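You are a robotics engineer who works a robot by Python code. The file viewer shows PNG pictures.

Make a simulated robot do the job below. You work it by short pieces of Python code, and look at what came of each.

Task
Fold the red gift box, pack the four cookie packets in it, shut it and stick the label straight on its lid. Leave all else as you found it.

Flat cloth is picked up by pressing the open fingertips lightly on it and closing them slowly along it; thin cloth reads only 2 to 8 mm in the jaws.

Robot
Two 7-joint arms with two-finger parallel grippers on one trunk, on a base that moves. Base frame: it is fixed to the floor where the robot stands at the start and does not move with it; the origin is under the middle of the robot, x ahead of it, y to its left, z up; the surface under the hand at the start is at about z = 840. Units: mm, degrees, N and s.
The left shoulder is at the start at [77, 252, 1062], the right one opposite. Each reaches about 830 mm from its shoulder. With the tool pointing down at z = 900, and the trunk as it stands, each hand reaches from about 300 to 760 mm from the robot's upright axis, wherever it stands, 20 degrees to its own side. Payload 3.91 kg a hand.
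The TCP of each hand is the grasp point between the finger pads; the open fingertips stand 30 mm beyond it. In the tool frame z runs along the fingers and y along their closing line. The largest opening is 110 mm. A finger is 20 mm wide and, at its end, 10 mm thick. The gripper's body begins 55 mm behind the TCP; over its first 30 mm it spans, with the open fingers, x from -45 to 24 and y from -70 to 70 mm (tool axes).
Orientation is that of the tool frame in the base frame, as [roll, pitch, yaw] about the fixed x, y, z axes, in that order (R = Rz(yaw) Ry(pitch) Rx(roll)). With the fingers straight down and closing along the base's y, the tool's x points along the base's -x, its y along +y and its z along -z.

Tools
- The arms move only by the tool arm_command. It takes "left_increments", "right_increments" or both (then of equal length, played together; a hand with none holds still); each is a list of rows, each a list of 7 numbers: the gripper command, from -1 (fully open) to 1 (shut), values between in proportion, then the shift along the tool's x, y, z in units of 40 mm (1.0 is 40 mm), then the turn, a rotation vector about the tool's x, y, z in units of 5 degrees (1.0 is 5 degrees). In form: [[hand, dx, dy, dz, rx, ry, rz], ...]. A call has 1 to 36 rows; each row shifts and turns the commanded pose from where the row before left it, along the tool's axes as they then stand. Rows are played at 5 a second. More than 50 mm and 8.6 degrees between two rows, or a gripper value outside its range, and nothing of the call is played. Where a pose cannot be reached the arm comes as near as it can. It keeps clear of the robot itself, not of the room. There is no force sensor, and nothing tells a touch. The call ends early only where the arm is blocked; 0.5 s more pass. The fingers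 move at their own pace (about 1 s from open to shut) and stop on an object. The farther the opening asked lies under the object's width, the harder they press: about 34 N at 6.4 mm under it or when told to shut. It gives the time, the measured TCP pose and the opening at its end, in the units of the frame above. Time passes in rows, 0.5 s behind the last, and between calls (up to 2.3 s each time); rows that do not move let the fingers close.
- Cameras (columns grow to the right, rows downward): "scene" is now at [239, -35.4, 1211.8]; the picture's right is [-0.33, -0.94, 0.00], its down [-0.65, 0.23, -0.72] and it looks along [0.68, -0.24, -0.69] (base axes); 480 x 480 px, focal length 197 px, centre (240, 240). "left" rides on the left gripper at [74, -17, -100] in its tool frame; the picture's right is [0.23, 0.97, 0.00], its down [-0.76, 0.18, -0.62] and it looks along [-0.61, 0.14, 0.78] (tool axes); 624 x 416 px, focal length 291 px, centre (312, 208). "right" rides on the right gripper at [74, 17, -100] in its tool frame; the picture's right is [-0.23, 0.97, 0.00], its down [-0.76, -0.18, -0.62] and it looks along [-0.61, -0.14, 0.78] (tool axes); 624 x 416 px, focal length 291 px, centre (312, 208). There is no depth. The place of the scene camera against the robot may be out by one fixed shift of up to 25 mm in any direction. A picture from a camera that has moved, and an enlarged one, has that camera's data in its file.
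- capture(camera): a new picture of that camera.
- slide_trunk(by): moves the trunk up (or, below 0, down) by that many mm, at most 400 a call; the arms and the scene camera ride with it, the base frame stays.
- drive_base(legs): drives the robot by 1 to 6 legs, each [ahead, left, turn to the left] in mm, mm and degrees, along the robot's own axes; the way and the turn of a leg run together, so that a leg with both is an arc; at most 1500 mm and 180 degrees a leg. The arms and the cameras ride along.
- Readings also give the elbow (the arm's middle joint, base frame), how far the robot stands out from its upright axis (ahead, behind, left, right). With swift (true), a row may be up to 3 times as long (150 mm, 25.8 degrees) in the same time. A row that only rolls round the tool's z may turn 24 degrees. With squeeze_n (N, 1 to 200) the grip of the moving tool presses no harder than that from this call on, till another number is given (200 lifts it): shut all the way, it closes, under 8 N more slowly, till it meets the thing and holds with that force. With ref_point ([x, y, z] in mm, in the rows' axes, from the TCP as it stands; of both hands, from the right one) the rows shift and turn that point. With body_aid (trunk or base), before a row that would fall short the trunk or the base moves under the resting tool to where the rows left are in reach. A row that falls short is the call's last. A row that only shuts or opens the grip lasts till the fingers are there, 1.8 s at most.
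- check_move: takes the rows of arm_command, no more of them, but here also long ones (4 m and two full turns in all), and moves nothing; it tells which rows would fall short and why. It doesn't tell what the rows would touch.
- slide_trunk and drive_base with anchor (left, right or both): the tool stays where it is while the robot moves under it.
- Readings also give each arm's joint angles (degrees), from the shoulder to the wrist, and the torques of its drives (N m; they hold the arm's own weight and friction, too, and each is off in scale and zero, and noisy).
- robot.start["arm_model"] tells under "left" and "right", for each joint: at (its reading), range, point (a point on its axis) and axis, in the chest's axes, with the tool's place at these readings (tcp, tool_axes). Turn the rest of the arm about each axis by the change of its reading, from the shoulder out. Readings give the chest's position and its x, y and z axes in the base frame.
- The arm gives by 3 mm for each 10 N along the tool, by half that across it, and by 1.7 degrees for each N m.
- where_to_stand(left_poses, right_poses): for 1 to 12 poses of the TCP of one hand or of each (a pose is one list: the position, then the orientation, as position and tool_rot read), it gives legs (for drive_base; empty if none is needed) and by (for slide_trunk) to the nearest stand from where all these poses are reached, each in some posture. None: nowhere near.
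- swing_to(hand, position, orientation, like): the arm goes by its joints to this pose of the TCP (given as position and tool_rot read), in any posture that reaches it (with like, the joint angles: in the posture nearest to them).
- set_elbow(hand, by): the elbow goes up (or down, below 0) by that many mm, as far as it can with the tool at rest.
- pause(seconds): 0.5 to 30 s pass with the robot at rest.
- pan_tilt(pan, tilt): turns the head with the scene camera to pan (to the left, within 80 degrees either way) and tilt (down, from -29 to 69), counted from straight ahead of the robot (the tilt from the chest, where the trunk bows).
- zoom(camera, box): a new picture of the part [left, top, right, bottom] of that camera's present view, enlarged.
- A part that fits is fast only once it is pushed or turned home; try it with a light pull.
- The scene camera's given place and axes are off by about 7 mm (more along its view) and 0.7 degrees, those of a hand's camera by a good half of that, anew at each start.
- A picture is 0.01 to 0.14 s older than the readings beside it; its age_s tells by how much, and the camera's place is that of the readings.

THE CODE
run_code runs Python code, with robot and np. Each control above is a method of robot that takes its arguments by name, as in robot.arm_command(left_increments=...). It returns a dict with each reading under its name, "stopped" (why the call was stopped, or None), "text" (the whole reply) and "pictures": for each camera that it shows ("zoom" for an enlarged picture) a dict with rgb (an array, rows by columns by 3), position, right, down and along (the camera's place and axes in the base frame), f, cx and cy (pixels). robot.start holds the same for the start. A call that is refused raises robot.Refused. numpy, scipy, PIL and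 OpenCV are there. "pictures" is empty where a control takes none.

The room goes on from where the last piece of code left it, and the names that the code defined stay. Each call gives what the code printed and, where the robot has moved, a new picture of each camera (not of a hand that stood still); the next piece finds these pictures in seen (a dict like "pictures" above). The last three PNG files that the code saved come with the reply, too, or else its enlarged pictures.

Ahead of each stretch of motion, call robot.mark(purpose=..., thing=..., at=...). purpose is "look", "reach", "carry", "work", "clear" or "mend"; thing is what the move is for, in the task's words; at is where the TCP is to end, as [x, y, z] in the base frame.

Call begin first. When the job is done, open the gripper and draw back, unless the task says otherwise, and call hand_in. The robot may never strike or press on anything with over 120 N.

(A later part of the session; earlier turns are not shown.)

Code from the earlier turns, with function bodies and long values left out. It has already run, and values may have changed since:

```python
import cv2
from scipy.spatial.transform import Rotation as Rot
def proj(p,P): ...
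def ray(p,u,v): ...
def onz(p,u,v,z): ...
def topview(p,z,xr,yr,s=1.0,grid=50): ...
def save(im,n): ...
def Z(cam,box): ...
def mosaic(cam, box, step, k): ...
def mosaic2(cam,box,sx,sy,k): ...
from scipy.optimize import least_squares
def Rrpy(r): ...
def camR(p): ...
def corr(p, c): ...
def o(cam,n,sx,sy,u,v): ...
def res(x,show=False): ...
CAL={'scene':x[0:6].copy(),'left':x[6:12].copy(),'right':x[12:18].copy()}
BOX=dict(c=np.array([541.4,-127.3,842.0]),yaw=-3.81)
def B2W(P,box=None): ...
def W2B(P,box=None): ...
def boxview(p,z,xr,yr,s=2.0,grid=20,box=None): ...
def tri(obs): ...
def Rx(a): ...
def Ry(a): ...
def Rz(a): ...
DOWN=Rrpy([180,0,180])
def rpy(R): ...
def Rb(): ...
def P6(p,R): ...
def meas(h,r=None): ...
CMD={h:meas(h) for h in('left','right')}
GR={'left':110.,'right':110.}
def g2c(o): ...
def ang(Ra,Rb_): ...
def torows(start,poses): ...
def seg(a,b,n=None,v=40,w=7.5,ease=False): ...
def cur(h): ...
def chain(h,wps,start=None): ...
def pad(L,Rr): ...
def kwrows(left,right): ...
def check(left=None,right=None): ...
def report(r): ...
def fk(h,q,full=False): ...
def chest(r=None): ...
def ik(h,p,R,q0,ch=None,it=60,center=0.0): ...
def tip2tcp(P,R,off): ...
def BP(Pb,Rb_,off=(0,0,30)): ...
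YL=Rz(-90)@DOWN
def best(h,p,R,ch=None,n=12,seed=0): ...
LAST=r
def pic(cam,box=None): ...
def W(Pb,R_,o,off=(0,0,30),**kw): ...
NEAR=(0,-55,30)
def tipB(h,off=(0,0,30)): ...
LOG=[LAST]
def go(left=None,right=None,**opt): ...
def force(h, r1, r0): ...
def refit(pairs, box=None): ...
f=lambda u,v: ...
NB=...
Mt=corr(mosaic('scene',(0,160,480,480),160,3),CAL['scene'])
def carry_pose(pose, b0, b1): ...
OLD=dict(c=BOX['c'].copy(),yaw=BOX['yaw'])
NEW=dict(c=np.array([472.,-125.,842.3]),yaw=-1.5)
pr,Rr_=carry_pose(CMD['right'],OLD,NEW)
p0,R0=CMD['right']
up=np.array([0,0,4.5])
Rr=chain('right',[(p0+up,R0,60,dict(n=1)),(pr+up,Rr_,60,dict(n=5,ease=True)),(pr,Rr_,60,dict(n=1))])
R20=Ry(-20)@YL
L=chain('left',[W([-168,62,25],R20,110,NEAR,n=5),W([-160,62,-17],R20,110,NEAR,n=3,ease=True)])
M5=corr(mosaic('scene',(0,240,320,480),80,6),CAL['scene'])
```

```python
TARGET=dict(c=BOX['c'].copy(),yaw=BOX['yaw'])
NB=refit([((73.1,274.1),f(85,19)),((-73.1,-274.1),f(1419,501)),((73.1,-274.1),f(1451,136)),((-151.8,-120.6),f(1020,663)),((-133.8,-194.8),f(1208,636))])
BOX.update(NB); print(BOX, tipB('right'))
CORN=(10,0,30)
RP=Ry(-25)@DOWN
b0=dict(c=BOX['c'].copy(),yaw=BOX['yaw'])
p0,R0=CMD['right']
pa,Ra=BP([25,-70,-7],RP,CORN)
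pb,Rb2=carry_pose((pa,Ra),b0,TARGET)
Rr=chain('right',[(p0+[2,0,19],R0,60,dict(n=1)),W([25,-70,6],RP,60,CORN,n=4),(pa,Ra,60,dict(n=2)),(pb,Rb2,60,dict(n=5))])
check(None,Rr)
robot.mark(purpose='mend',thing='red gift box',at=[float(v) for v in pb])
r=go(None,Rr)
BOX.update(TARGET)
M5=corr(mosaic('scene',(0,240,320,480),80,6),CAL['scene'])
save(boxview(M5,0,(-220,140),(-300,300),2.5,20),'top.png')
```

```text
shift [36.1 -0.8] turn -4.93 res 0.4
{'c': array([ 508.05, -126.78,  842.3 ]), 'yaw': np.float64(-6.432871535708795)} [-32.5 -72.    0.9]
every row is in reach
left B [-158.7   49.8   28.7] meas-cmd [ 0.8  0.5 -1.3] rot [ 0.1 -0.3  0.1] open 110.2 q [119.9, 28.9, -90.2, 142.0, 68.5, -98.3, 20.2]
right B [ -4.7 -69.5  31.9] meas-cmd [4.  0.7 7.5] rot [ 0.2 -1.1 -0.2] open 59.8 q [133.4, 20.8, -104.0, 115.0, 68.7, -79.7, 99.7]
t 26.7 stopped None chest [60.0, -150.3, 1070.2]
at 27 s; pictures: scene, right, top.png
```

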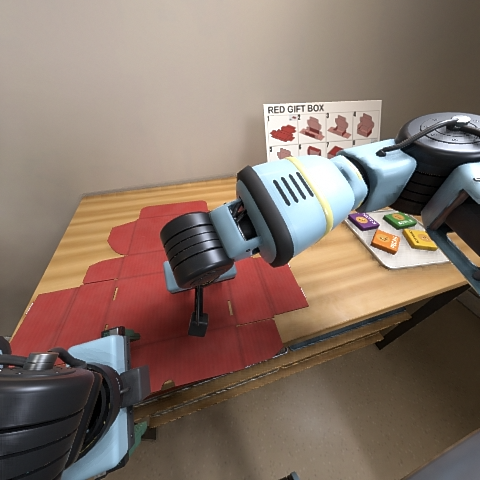

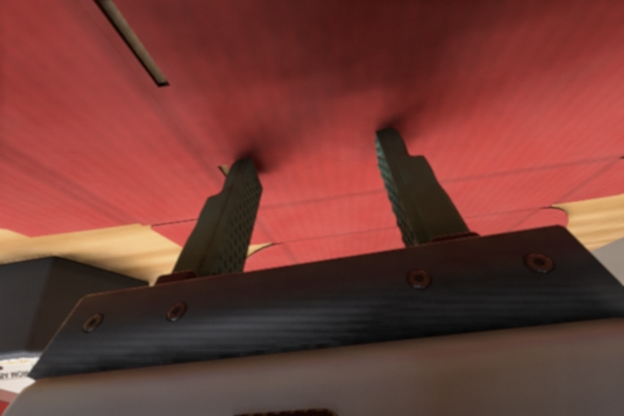

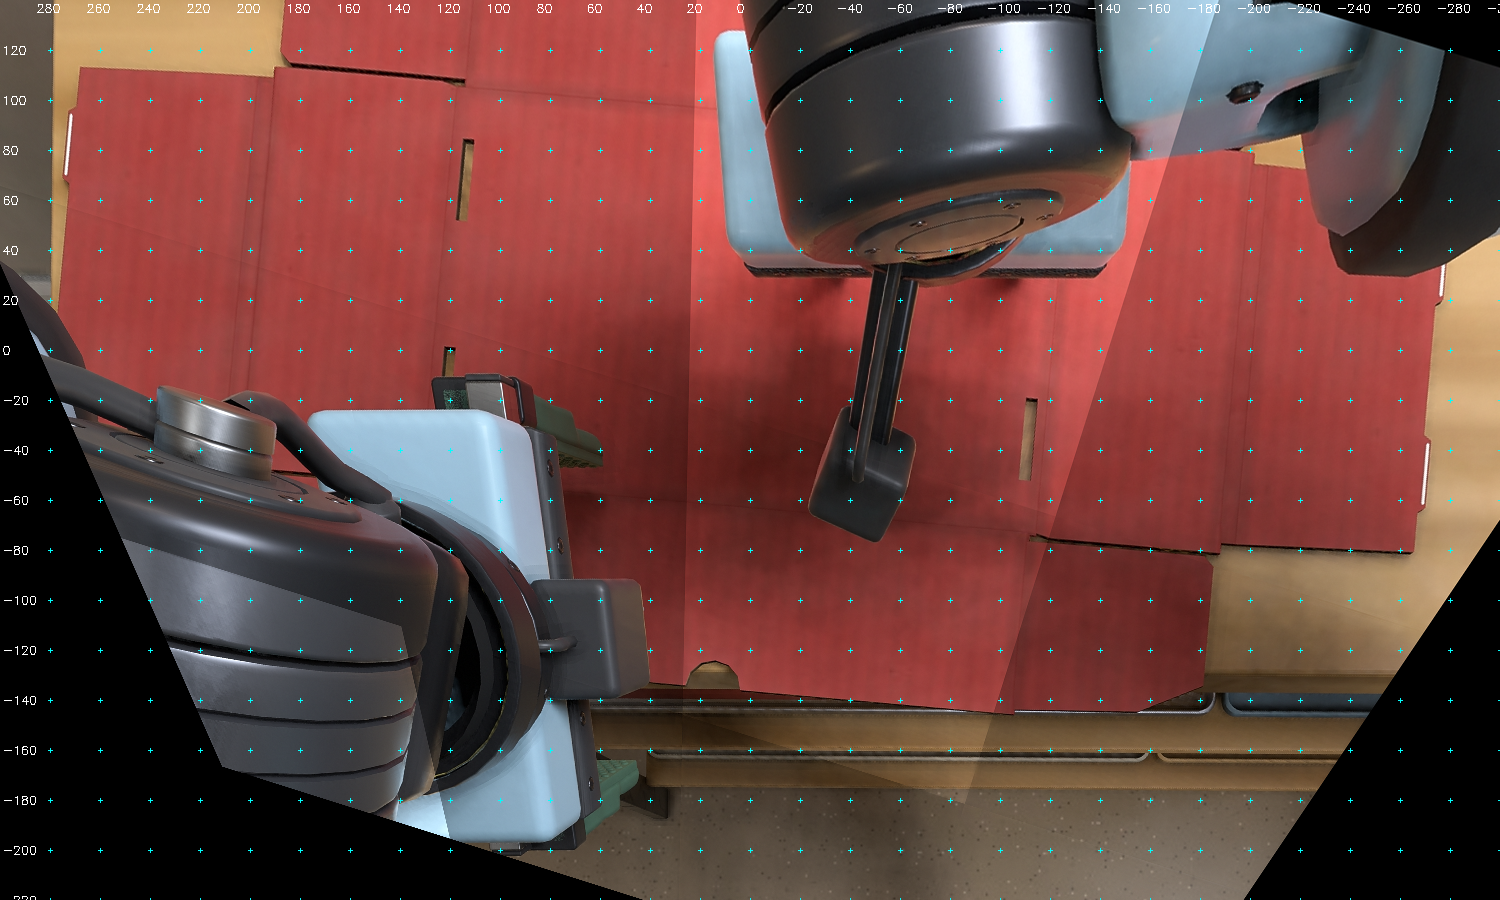

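```python
NB=refit([((73.1,274.1),f(80,67)),((-73.1,-274.1),f(1413,552)),((-151.8,-120.6),f(1013,714)),((80.3,197.2),f(274,67)),((-80.3,-197.2),f(1219,554))])
BOX.update(NB); print(BOX, tipB('right',CORN))
b0=dict(c=BOX['c'].copy(),yaw=BOX['yaw'])
p0,R0=CMD['right']; c0=W2B(p0+R0@np.array(CORN,float)); print(c0)
Rr=chain('right',[W([c0[0]-40,c0[1],-9],Ry(-12)@DOWN,60,CORN,n=5),W([c0[0]-37,c0[1],-10],Ry(-12)@DOWN,60,CORN,n=1)])
robot.mark(purpose='mend',thing='red gift box',at=[float(v) for v in Rr[-1][0]])
r=go(None,Rr)
BOX.update(TARGET)
M5=corr(mosaic('scene',(0,240,320,480),80,6),CAL['scene'])
save(boxview(M5,0,(-220,140),(-300,300),2.5,20),'top.png')
```

```text
shift [16.1  1.4] turn -5.08 res 0.3
{'c': array([ 488.09, -124.  ,  842.3 ]), 'yaw': np.float64(-6.575276701475518)} [ 19.8 -69.5   0.6]
[ 15.23 -70.35  -7.  ]
left B [-139.    48.9   28.9] meas-cmd [ 0.5  0.5 -1.1] rot [ 0.1 -0.4  0.1] open 110.2 q [120.3, 28.8, -89.8, 142.1, 69.1, -98.5, 20.3]
right B [-16.3 -68.6  30.9] meas-cmd [1.9 1.7 9.5] rot [ 0.1 -1.   0.3] open 59.7 q [132.9, 20.2, -100.5, 112.3, 83.4, -81.7, 99.0]
t 28.3 stopped None chest [60.4, -151.2, 1067.0]
at 28 s; pictures: scene, right, top.png
```

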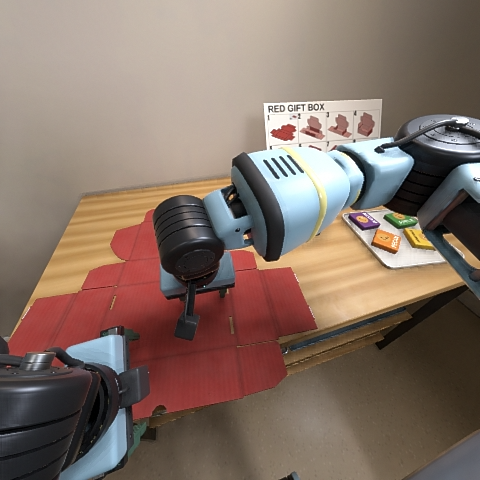

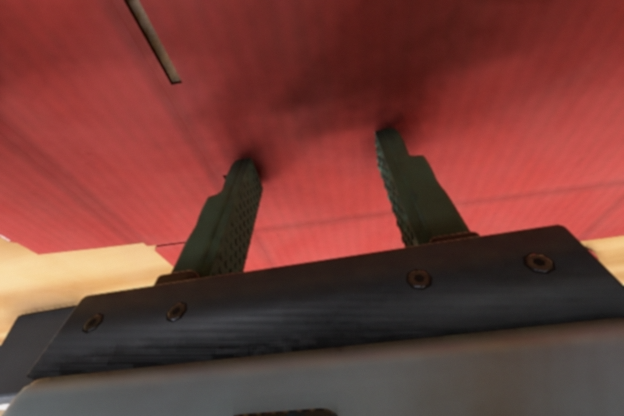

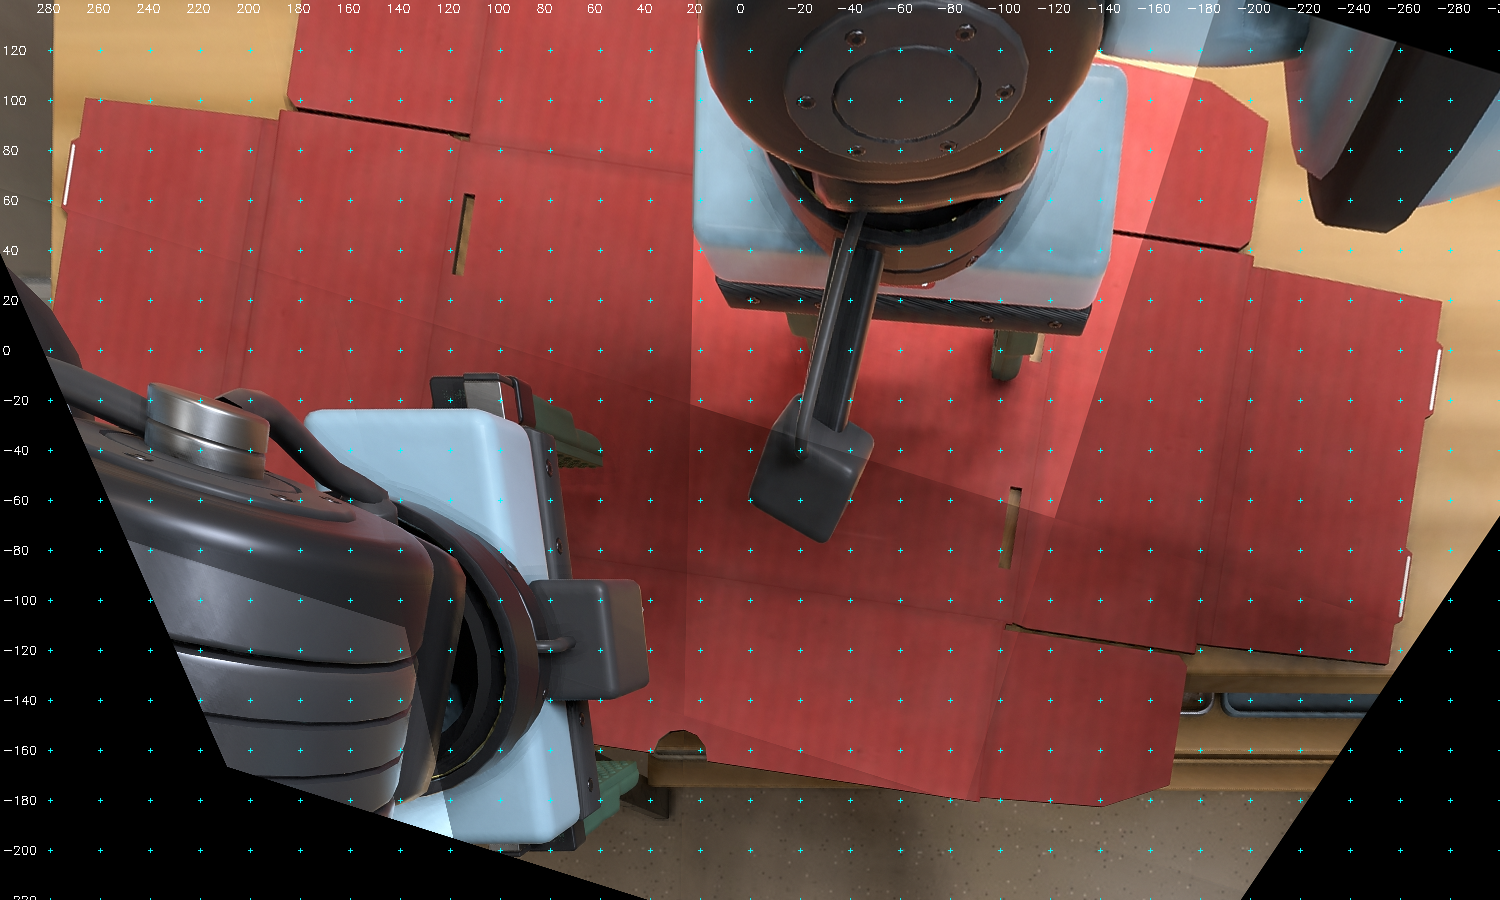

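```python
NB=refit([((73.1,274.1),f(85,98)),((-73.1,-274.1),f(1388,663)),((73.1,-274.1),f(1442,302)),((-151.8,-120.6),f(979,801)),((80.3,197.2),f(280,110)),((-80.3,-197.2),f(1195,653))])
BOX.update(NB); print(BOX, tipB('right',CORN), tipB('left',NEAR))
def arcw(th,rho,d,t,by,n=1,o=110):
    a=np.radians(th); tt=np.radians(t)
    if th<=90-t:
        P=np.array([-79-rho*np.cos(a)+d*np.sin(tt),by,-1.5+rho*np.sin(a)-d*np.cos(tt)])
    else:
        P=np.array([-79-(rho-d)*np.cos(a)-1.5*np.sin(a),by,-0.5+(rho-d)*np.sin(a)])
    return W(P,Ry(-t)@YL,o,NEAR,n=n)
L=chain('left',[W([-156,58,-17.5],R20,110,NEAR,n=2),arcw(0,70,17,20,60,n=2),arcw(8,68.5,17,20,60),arcw(17,68,17,20,60),arcw(26,68,17,20,60),arcw(35,68,17,20,60)])
check(L)
robot.mark(purpose='work',thing='front wall of the red gift box',at=[float(v) for v in L[-1][0]])
r=go(L)
print(tipB('left',NEAR), r['left_joint torques'])
```

```text
shift [-12.4   5.2] turn -8.52 res 0.6
{'c': array([ 459.73, -119.5 ,  842.3 ]), 'yaw': np.float64(-10.021339744981388)} [ 13.5 -69.1  -0.6] [-153.6   34.9  -18.4]
left hand would fall short: row 2 (row 2: joint 4 at its end (1 is at the shoulder); short by 4.0 mm and 1.0 degrees; another posture of the arm reaches the last pose; with body_aid the robot looks for a place from which the rows are in reach)
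left B [-112.7   55.3   27.9] meas-cmd [-25.2  -4.7 -40.6] rot [0.2 0.1 1.7] open 110.2 q [120.3, 33.7, -89.8, 143.7, 68.5, -95.0, 10.6]
right B [ 16.5 -69.   30.9] meas-cmd [1.8 1.8 9.5] rot [ 0.1 -0.9  0.3] open 59.7 q [132.8, 20.2, -100.4, 112.2, 83.5, -81.8, 98.9]
t 29.0 stopped None chest [60.4, -151.2, 1067.0]
[-154.2   54.3  -19. ] [19.19, 0.57, 5.56, 0.14, -0.39, -0.24, 0.01]
at 29 s; pictures: scene, left
```

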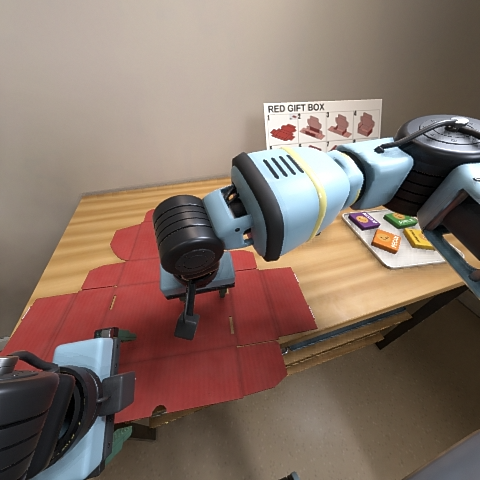

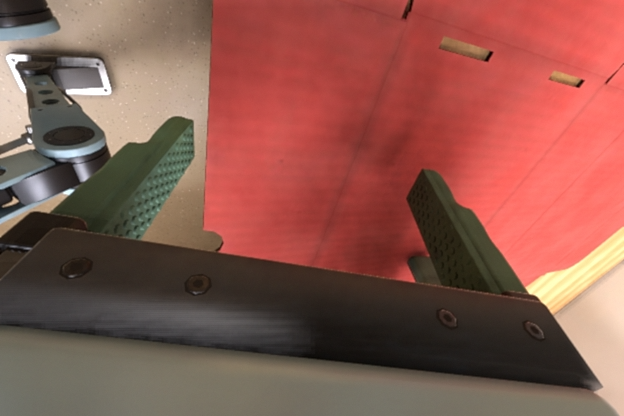

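```python
print(r['text'][:600]); print([k for k in r])
c_=robot.check_move(left_increments=[[-1,0,0,0,0,0,0]]); print({k:v for k,v in c_.items() if k!='pictures'})
CMD['left']=meas('left')
def go(left=None,right=None,force_=False,**opt):
    global LAST
    if left and right: left,right=pad(left,right)
    n=len(left or right)
    for i in range(0,n,36):
        l=left[i:i+36] if left else None; rr=right[i:i+36] if right else None
        kw=kwrows(l,rr)
        if not force_:
            t=robot.check_move(**kw)['text']
            if 'every row is in reach' not in t: print('NOT RUN:',t); return None
        r=robot.arm_command(**kw,**opt); LAST=r; LOG.append({k:v for k,v in r.items() if k!='pictures'})
        if l: CMD['left']=l[-1][:2]; GR['left']=l[-1][2]
        if rr: CMD['right']=rr[-1][:2]; GR['right']=rr[-1][2]
        head=r['text'].split('clock:')[0].strip()
        if head: print('MSG:',head)
        if r['stopped'] or 'short' in r['text']: print('STOPPED',r['stopped'],r['text'][-400:]); break
    report(r); return r
for t in (15,17):
    L=chain('left',[arcw(0,70,17,t,56,n=3),arcw(8,68.5,17,t,56),arcw(17,68,17,t,56),arcw(26,68,17,t,56),arcw(35,68,17,t+2,56)])
    check(L)
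```

```text
clock: 29.0
left_position: [358.4, -45.4, 870.2]
left_tool_rot: [160.1, -0.2, 81.7]
left_opening: 110.2
left_joint angles: [120.3, 33.7, -89.8, 143.7, 68.5, -95.0, 10.6]
left_joint torques: [19.19, 0.57, 5.56, 0.14, -0.39, -0.24, 0.01]
left_elbow: [370.4, 260.5, 1045.1]
left hand out of reach, approached as far as the arm can: row 2 (row 2: joint 4 at its end (1 is at the shoulder); short by 4.0 mm and 2.0 degrees)
right_position: [464.0, -190.3, 873.2]
right_tool_rot: [179.8, 12.9, 173.7]
right_opening: 59.7
right_joint angles: [132.8, 20.2, -100.4, 112.2, 83.5, -81.8, 98.9]
right_joint torqu
['stopped', 'text', 'clock', 'left_position', 'left_tool_rot', 'left_opening', 'left_joint angles', 'left_joint torques', 'left_elbow', 'left hand out of reach, approached as far as the arm can', 'right_position', 'right_tool_rot', 'right_opening', 'right_joint angles', 'right_joint torques', 'right_elbow', "left joints allow a turn about the tool's z of", 'trunk travel left (down, up)', 'robot x, y, heading', 'stands out', 'chest position', 'chest axes', 'head pan, tilt', 'pictures']
{'stopped': None, 'text': 'every row is in reach', 'every row is in reach': ''}
every row is in reach
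every row is in reach
at 29 s; pictures: scene
```

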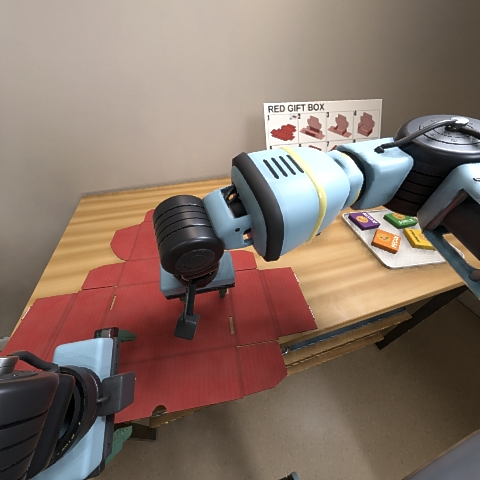

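```python
t=17
L=chain('left',[arcw(0,69.5,17,t,56,n=3),arcw(8,67.5,17,t,56),arcw(17,67,17,t+1,56),arcw(26,67,17,t+2,56),arcw(35,67,17,t+3,56)])
robot.mark(purpose='work',thing='front wall of the red gift box',at=[float(v) for v in L[-1][0]])
r=go(L)
print(tipB('left',NEAR), r['left_joint torques'])
```

```text
left B [-90.   55.6  68.2] meas-cmd [-3.3 -0.4  0.2] rot [ 0.4  0.5 -0.4] open 110.2 q [124.4, 34.5, -84.3, 139.1, 76.7, -94.8, 2.9]
right B [ 16.8 -68.7  30.9] meas-cmd [2.  2.1 9.5] rot [ 0.1 -1.1 -0.2] open 59.7 q [132.8, 20.3, -100.5, 112.2, 83.3, -81.8, 99.3]
t 30.8 stopped None chest [58.3, -150.3, 1066.8]
[-131.9   56.1   21.6] [22.74, 1.26, 6.07, -3.93, -2.07, 0.15, 0.21]
at 31 s; pictures: scene, left
```

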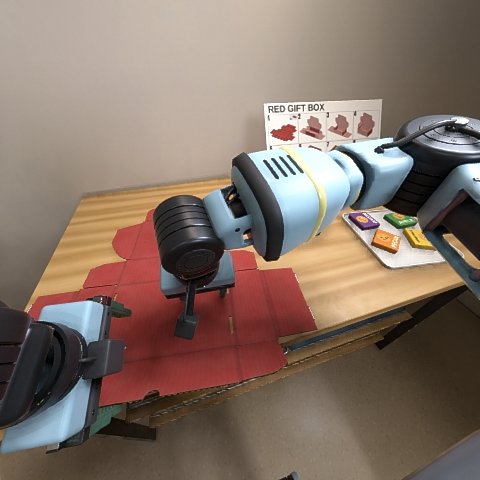

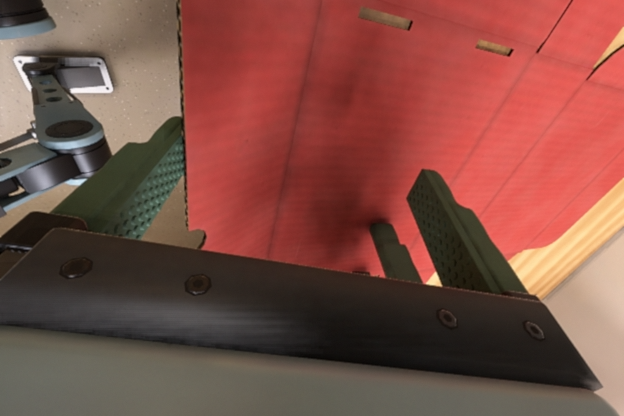

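```python
def mir(P): return [(x,-y) for x,y in P]
def flipx(P): return [(-x,y) for x,y in P]
EAR=[(82.3,120),(82.3,191),(86.5,195),(133.8,195),(146.4,169.5),(149.7,120)]
WING=[(152.5,112),(155,124),(165,138),(190,158),(219.2,175.7),(276.4,175.7),(298,112)]
OUT=[(-80.3,123),(-80.3,196.8),(80.3,196.8),(80.3,123)]
STR=[(-76.2,196.8),(-76,203),(76,203),(76.2,196.8)]
INN=[(-76,203),(-73.1,274.1),(-56.5,274.1),(-55,277),(-28,277),(-26.5,274.1),(26.5,274.1),(28,277),(55,277),(56.5,274.1),(73.1,274.1),(76,203)]
PAN={ # name: parent, hinge point, axis (positive folds up), polygon
 'base':(None,None,None,[(-79,-123),(79,-123),(79,123),(-79,123)]),
 'F':('base',(-79,0),(0,1,0),[(-79,-120.5),(-151.8,-120.5),(-151.8,-11),(-141,0),(-151.8,11),(-151.8,120.5),(-79,120.5)]),
 'K':('base',(79,0),(0,-1,0),[(79,-120.5),(151.5,-120.5),(151.5,120.5),(79,120.5)]),
 'lid':('K',(151.5,0),(0,-1,0),[(151.5,-112.4),(305,-112.4),(305,112.4),(151.5,112.4)]),
 'T':('lid',(305,0),(0,-1,0),[(305,-107.3),(352,-107.3),(366,-101),(372,-87),(372,87),(366,101),(352,107.3),(305,107.3)]),
 'WL':('lid',(0,112),(1,0,0),WING),'WR':('lid',(0,-112),(-1,0,0),mir(WING)),
 'KL':('K',(0,120),(1,0,0),EAR),'KR':('K',(0,-120),(-1,0,0),mir(EAR)),
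 'FL':('F',(0,120),(1,0,0),flipx(EAR)),'FR':('F',(0,-120),(-1,0,0),mir(flipx(EAR))),
 'OL':('base',(0,123),(1,0,0),OUT),'SL':('OL',(0,196.8),(1,0,0),STR),'IL':('SL',(0,203),(1,0,0),INN),
 'OR':('base',(0,-123),(-1,0,0),mir(OUT)),'SR':('OR',(0,-196.8),(-1,0,0),mir(STR)),'IR':('SR',(0,-203),(-1,0,0),mir(INN))}
ANG={k:0. for k in PAN if k!='base'}
HZ=-1.0 # hinge axis depth under the top face
def panT(n,A):
    par,hp,ax,_=PAN[n]
    if par is None: return np.eye(3),np.zeros(3)
    R0,t0=panT(par,A); R=Rot.from_rotvec(np.radians(A[n])*np.array(ax,float)).as_matrix(); h=np.array([hp[0],hp[1],HZ])
    return R0@R,R0@(h-R@h)+t0
def ppt(n,x,y,z=0,A=None):
    R,t=panT(n,A or ANG); return R@np.array([x,y,z],float)+t
def overlay(p,A=None,box=None,col=(0,255,255),only=None):
    im=np.ascontiguousarray(p['rgb']).copy()
    for n in (only or PAN):
        P=B2W([ppt(n,x,y,0,A) for x,y in PAN[n][3]],box)
        if ((P-p['position'])@p['along']).min()<5: continue
        uv=proj(p,P)
        cv2.polylines(im,[np.round((uv-.5)*16).astype(np.int32)],True,col,1,cv2.LINE_AA,4)
    for sx in(-1,1):
        for sy in(-1,1):
            P=B2W([(sx*25.2,sy*114.5,0),(sx*58.1,sy*114.5,0),(sx*58.1,sy*119.1,0),(sx*25.2,sy*119.1,0)],box)
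            if ((P-p['position'])@p['along']).min()<5: continue
            cv2.polylines(im,[np.round((proj(p,P)-.5)*16).astype(np.int32)],True,(255,255,0),1,cv2.LINE_AA,4)
    return im
def fit(obs,free,pose=True,apply=True):
    # obs: (pic, panel, x, y, u, v[, z])
    def unpack(x):
        b=dict(c=BOX['c']+[x[0],x[1],0],yaw=BOX['yaw']+x[2]); A=dict(ANG)
        for i,k in enumerate(free): A[k]=x[3+i]
        return b,A
    def rs(x):
        b,A=unpack(x); r=[]
        for o in obs:
            p=o[0]; P=B2W(ppt(o[1],o[2],o[3],o[6] if len(o)>6 else 0,A),b)
            r+=list((proj(p,P)-[o[4],o[5]])*((P-p['position'])@p['along'])/p['f'])
        w=0.01 if pose else 100
        return np.r_[r,x[:3]*w,(x[3:]-x0[3:])*0.002]
    x0=np.r_[0,0,0,[ANG[k] for k in free]]
    s=least_squares(rs,x0); b,A=unpack(s.x)
    print('dpose',s.x[:3].round(1),{k:round(float(A[k]),1) for k in free},'res mm',np.abs(s.fun[:2*len(obs)]).reshape(-1,2).max(1).round(1))
    if apply: BOX.update(b); ANG.update(A)
def shot(box=(0,200,360,440),step=120,k=4): return corr(mosaic('scene',box,step,k),CAL['scene'])
def hshot(h,k=2): return corr(mosaic2(h,(0,0,624,416),312,208,k),CAL[h])
S=shot(); H=hshot('left'); ANG['F']=25
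save(overlay(S),'s.png'); save(overlay(H),'h.png')
```

```text
at 31 s; pictures: s.png, h.png
```

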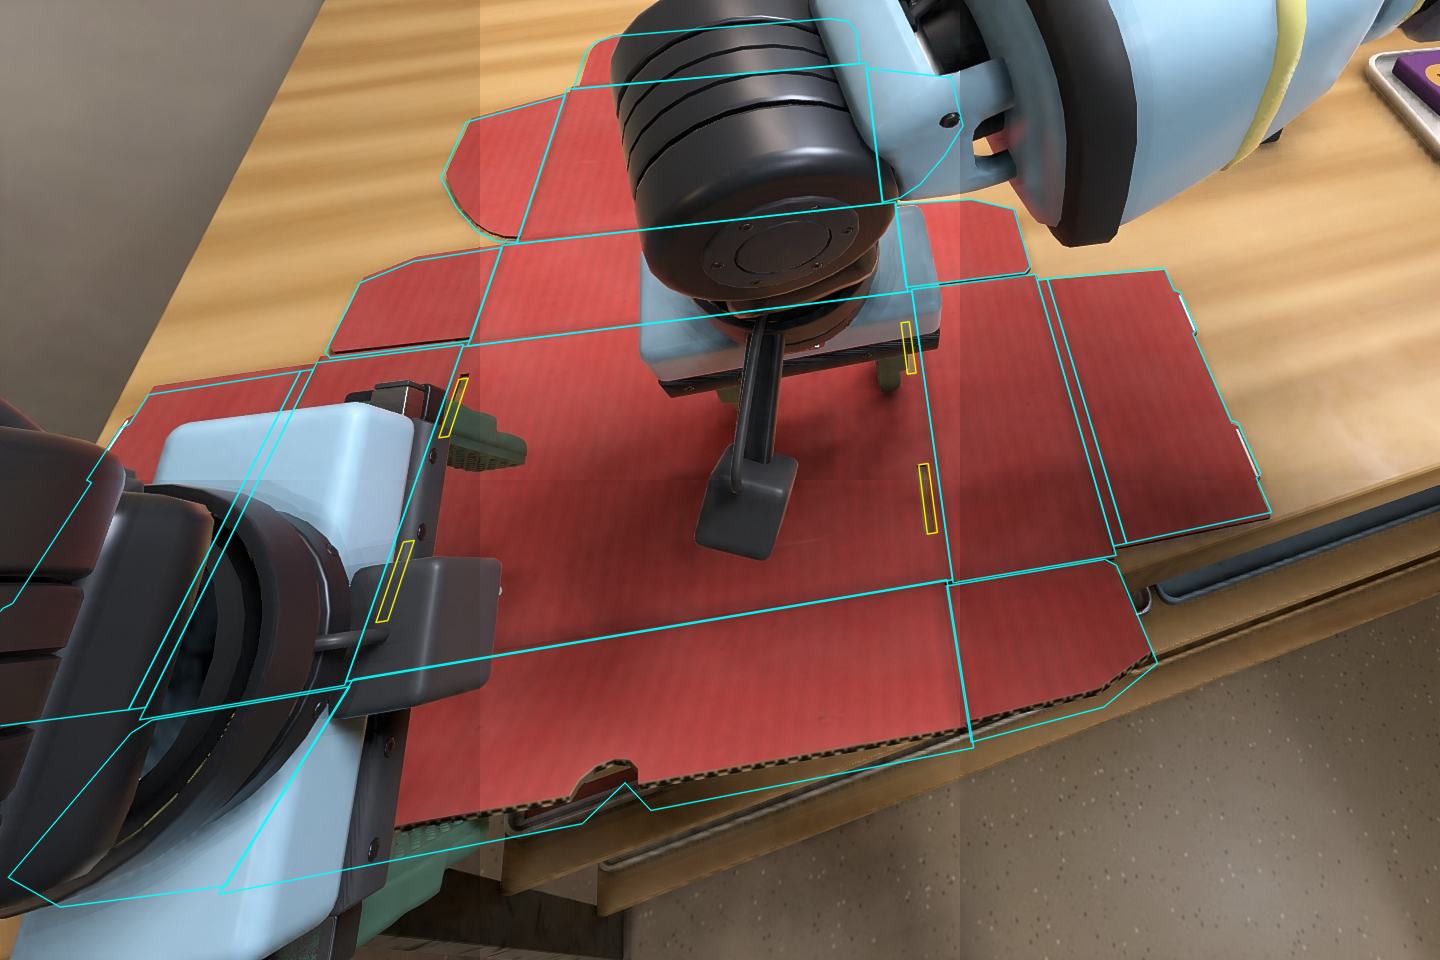

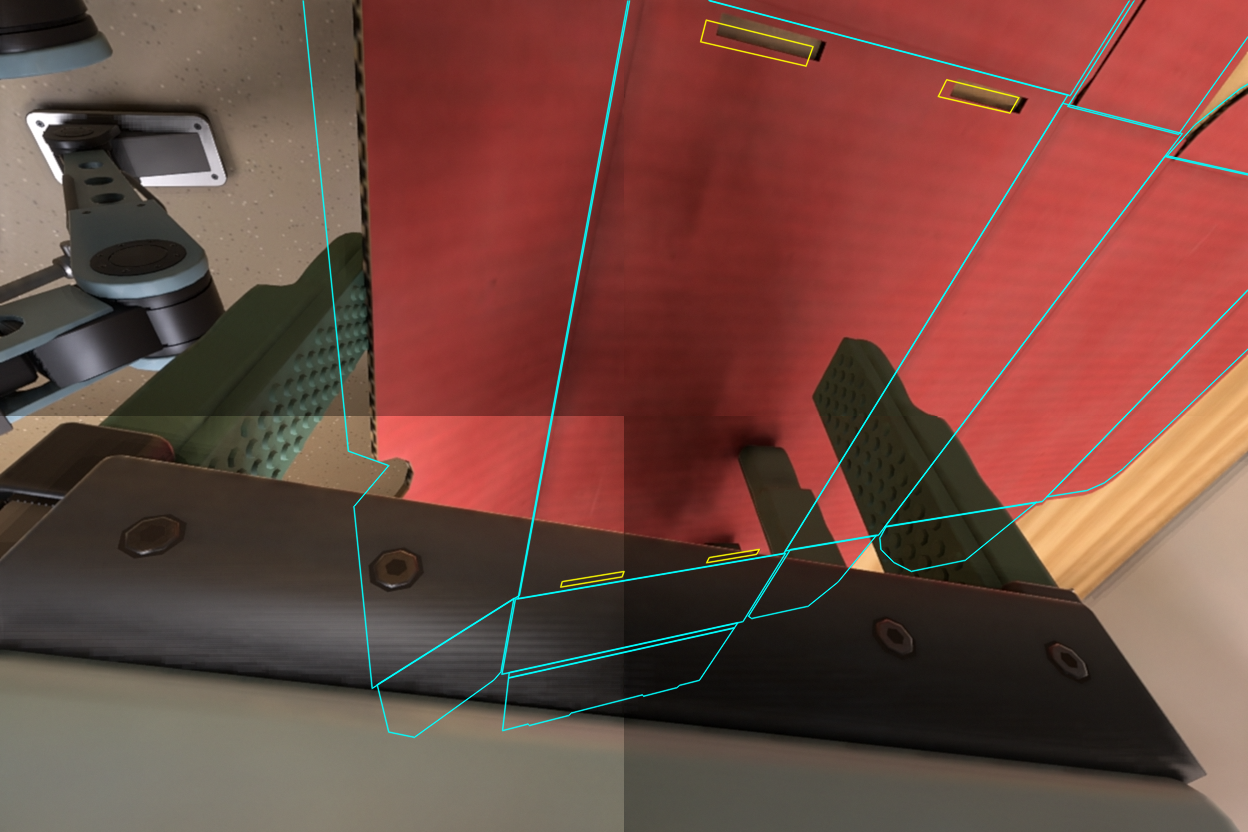

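```python
fit([(S,'IL',73.1,274.1,154,386),(S,'IR',73.1,-274.1,1164,270),(S,'IR',-73.1,-274.1,1270,517),(S,'WL',276.4,175.7,472,119),(S,'F',-151.8,-120.5,968,722),(S,'F',-151.8,-11,638,778),(S,'F',-151.8,11,570,795),(H,'base',-25.2,114.5,820,61),(H,'base',58.1,114.5,1019,113)],['F'])
print(tipB('left',NEAR), ppt('F',-151.8,56,-2))
wps=[arcw(46,69,17,20,56),arcw(57,71,17,20,56),arcw(68,72,17,20,56),arcw(80,73,17,20,56),arcw(92,73,17,20,56),arcw(104,73,17,20,56),arcw(114,73,17,20,56)]
L=chain('left',wps)
robot.mark(purpose='work',thing='front wall of the red gift box',at=[float(v) for v in L[-1][0]])
r=go(L)
print(tipB('left',NEAR), r['left_joint torques'])
S=shot(); H=hshot('left'); ANG['F']=110
save(overlay(S),'s.png'); save(overlay(H),'h.png')
```

```text
dpose [ 2.   0.6 -0.7] {'F': 33.5} res mm [0.2 0.5 0.5 0.5 1.4 0.7 0.9 0.7 0.7]
[-134.4   53.6   21.6] [-140.25   56.     38.36]
left B [-16.4  54.4  98.8] meas-cmd [-0.2 -1.6  1.1] rot [-0.1  0.3 -0. ] open 110.2 q [126.4, 32.6, -82.6, 123.8, 78.7, -92.6, -10.5]
right B [ 15.8 -69.4  30.9] meas-cmd [2.1 2.1 9.5] rot [ 0.1 -1.  -0.1] open 59.7 q [132.5, 20.1, -100.7, 112.1, 83.1, -81.6, 99.4]
t 32.6 stopped None chest [59.3, -150.6, 1069.4]
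[-58.1  54.3  52. ] [23.29, 1.07, 5.94, -2.94, -1.14, -0.08, -0.04]
at 33 s; pictures: scene, left, s.png, h.png
```

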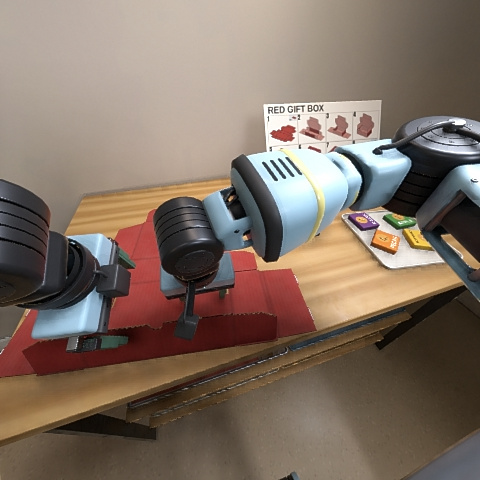

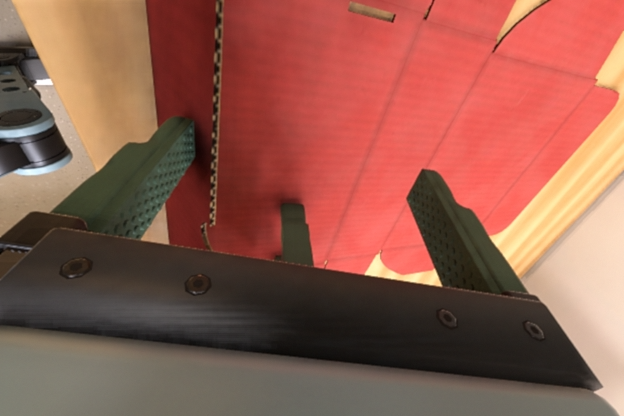

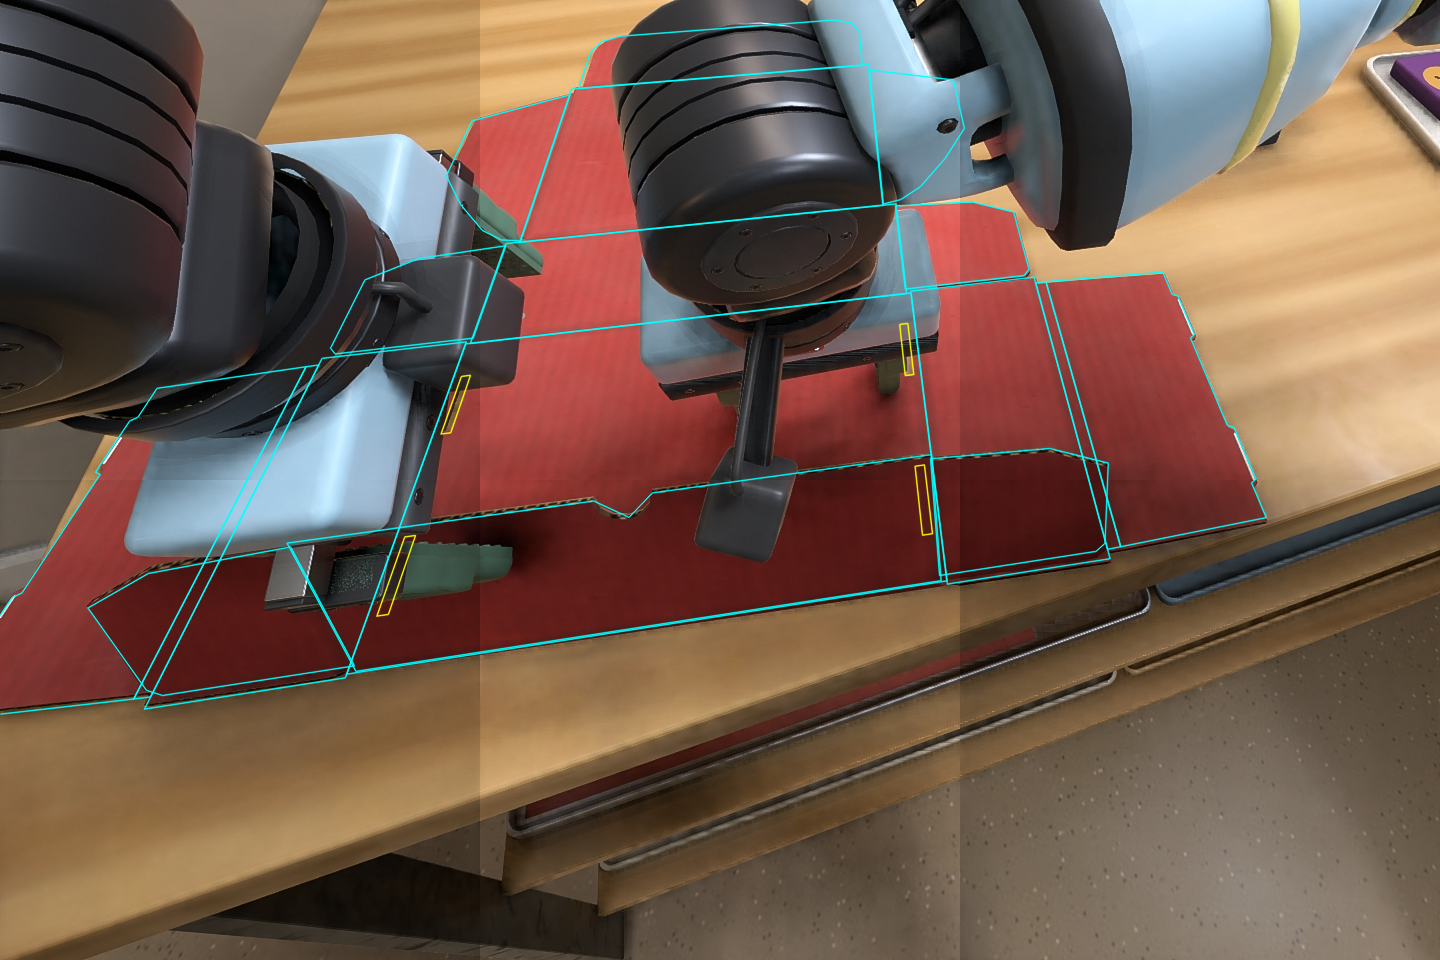

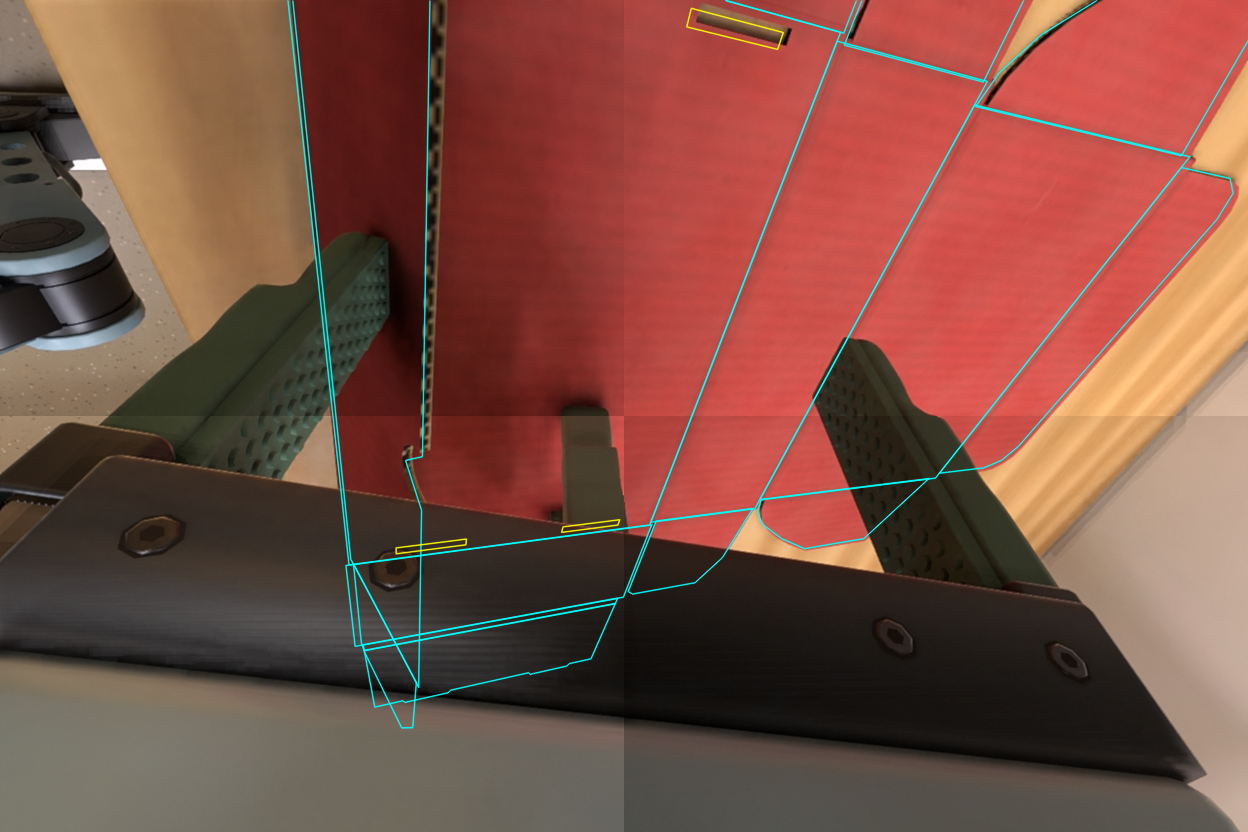

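```python
L=chain('left',[arcw(95,73,17,20,56),arcw(78,73,17,20,56),arcw(64,73,17,20,56)])
robot.mark(purpose='clear',thing='front wall of the red gift box',at=[float(v) for v in L[-1][0]])
r=go(L)
print(tipB('left',NEAR), r['left_joint torques'])
S=shot(); H=hshot('left'); ANG['F']=85
save(overlay(S),'s.png'); save(overlay(H),'h.png')
```

```text
left B [-63.7  53.7  94.9] meas-cmd [ 0.1 -2.3 -0.2] rot [ 0.1 -0.2 -0. ] open 110.2 q [126.1, 34.4, -81.7, 133.5, 79.2, -94.8, -2.8]
right B [ 15.8 -69.4  30.9] meas-cmd [2.1 2.1 9.5] rot [ 0.1 -1.  -0.1] open 59.7 q [132.5, 20.2, -100.7, 112.1, 83.1, -81.6, 99.3]
t 33.8 stopped None chest [59.6, -150.5, 1069.4]
[-105.    53.8   47.8] [20.8, 1.1, 5.56, -1.72, -0.35, -0.19, 0.05]
at 34 s; pictures: scene, left, s.png, h.png
```

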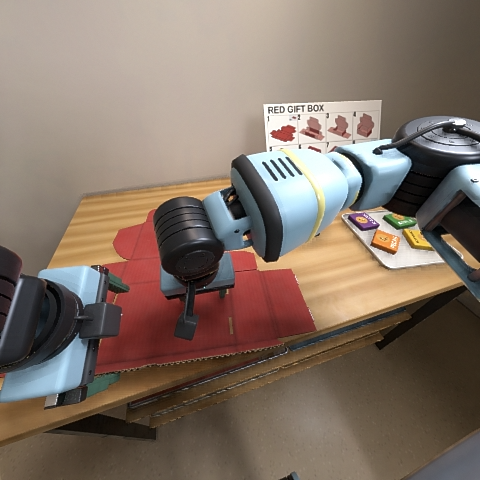

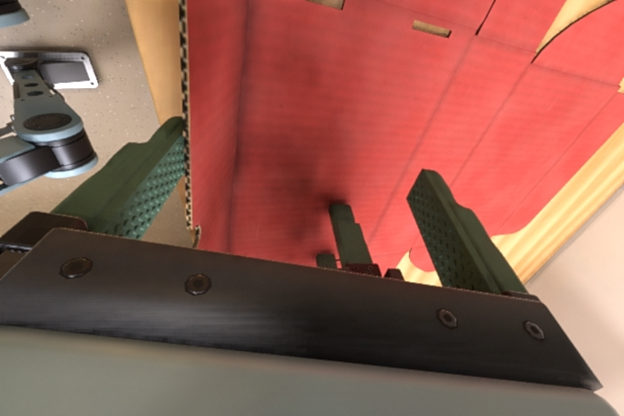

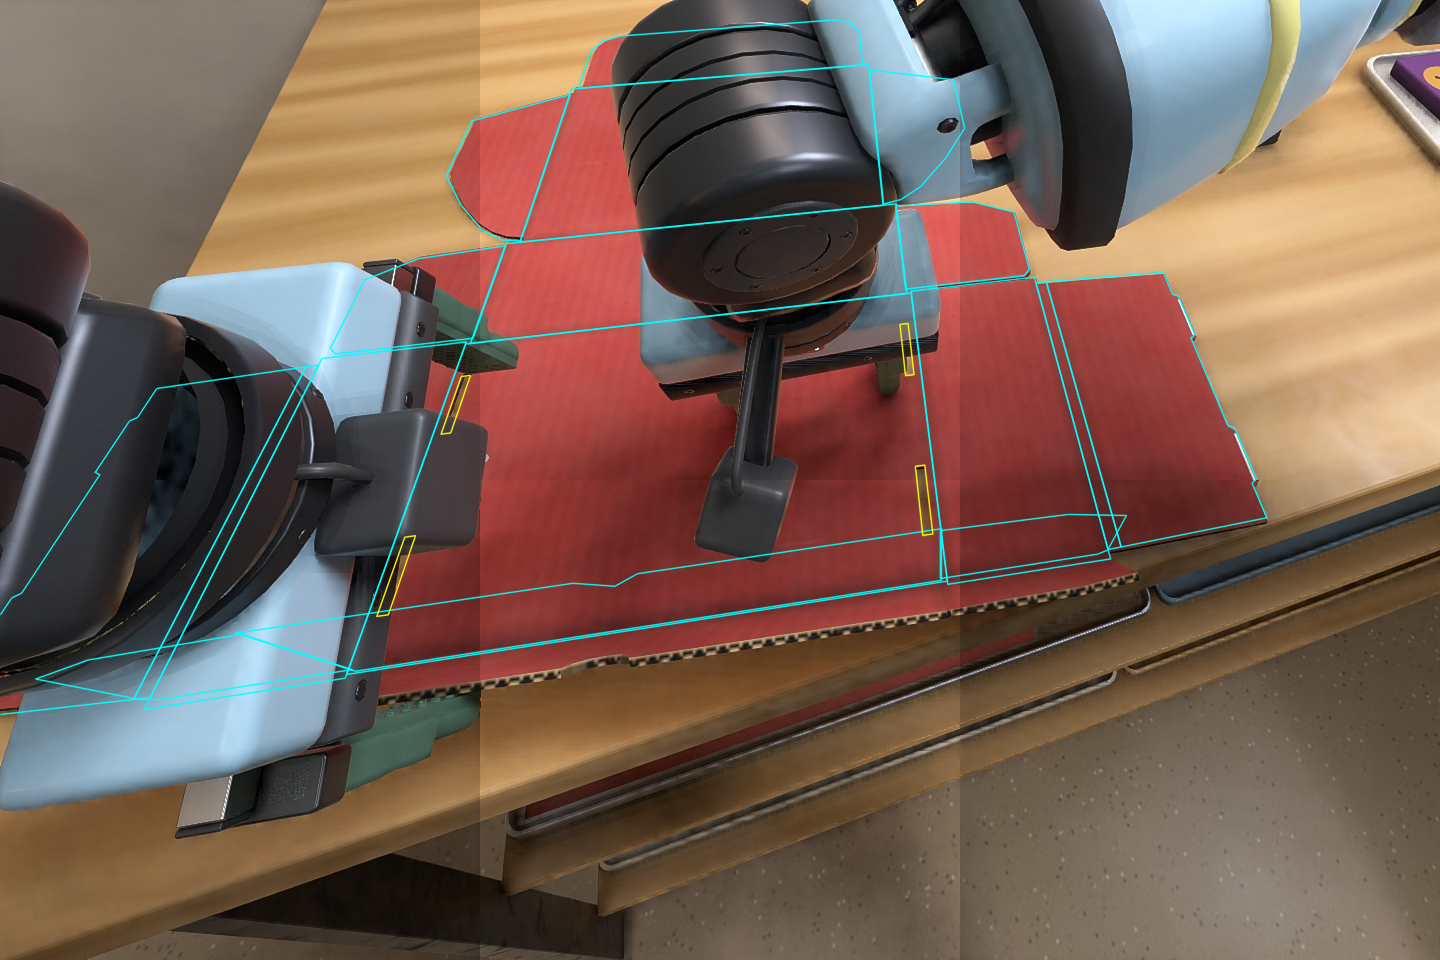

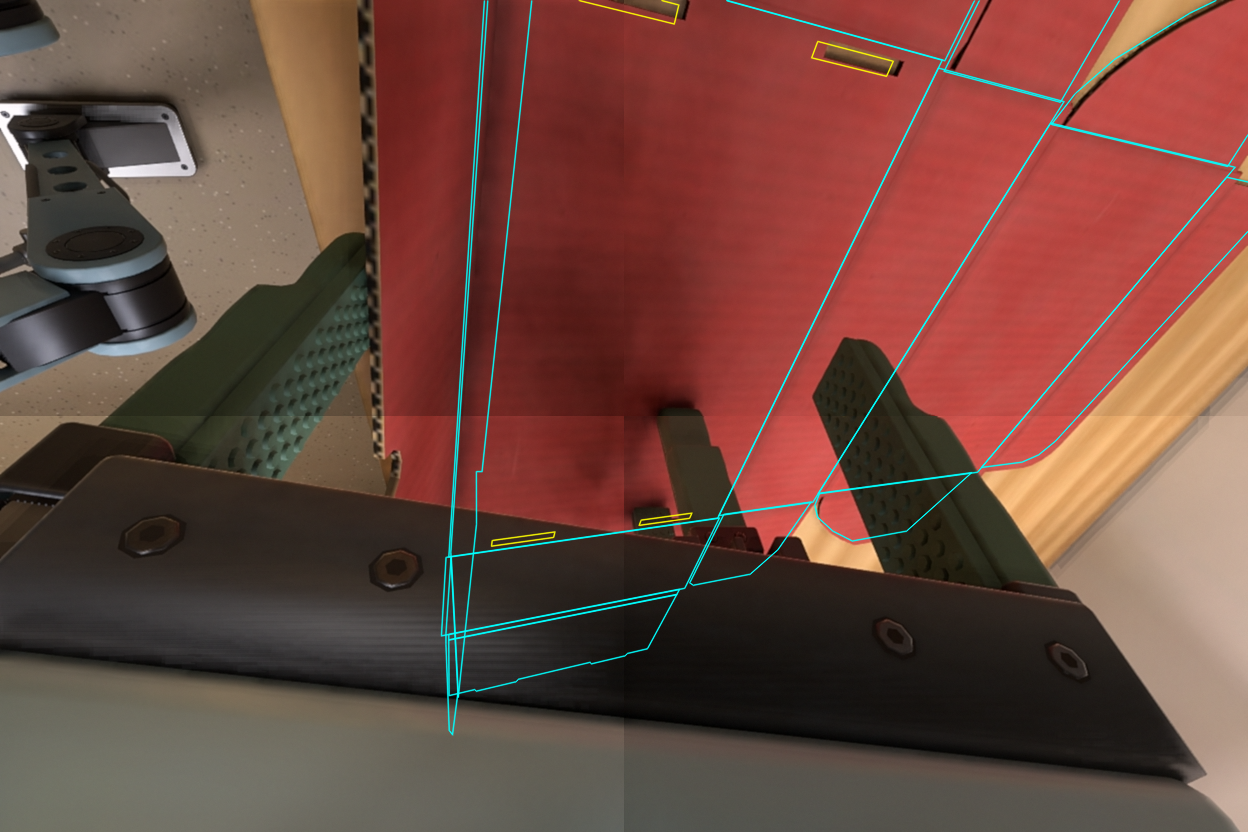

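```python
ANG['F']=65
fit([(S,'IR',73.1,-274.1,1163,272),(S,'IR',-73.1,-274.1,1266,521),(S,'WL',276.4,175.7,474,121),(S,'F',-151.8,-11,630,657),(S,'F',-151.8,11,561,667),(S,'FR',-133.8,-195,1137,571),(H,'base',58.1,114.5,897,75)],['F'])
wps=[arcw(th,73,d,20,56) for th,d in [(82,17),(98,17),(112,16),(124,15),(134,14),(142,14),(147,14),(147,14),(147,14)]]
L=chain('left',wps)
robot.mark(purpose='work',thing='front wall of the red gift box',at=[float(v) for v in L[-1][0]])
r=go(L)
print(tipB('left',NEAR), r['left_joint torques'])
S=shot(); H=hshot('left'); ANG['F']=147
save(overlay(S),'s.png'); save(overlay(H),'h.png')
```

```text
dpose [ 1.1  0.5 -0.3] {'F': 64.3} res mm [0.5 0.9 1.5 0.6 0.1 0.4 2.2]
left B [ 8.4 54.  84.2] meas-cmd [-2.7 -2.   5.6] rot [ 0.2  1.1 -0.3] open 110.2 q [125.1, 31.4, -84.0, 118.2, 77.0, -90.7, -14.9]
right B [ 15.1 -70.1  30.9] meas-cmd [2.  2.1 9.5] rot [ 0.1 -1.1 -0.1] open 59.7 q [132.8, 20.2, -100.5, 112.2, 83.3, -81.8, 99.3]
t 35.7 stopped None chest [60.3, -150.3, 1066.8]
[-33.9  54.2  38. ] [21.18, 1.15, 5.24, -3.58, -1.84, 0.33, 0.01]
at 36 s; pictures: scene, left, s.png, h.png
```

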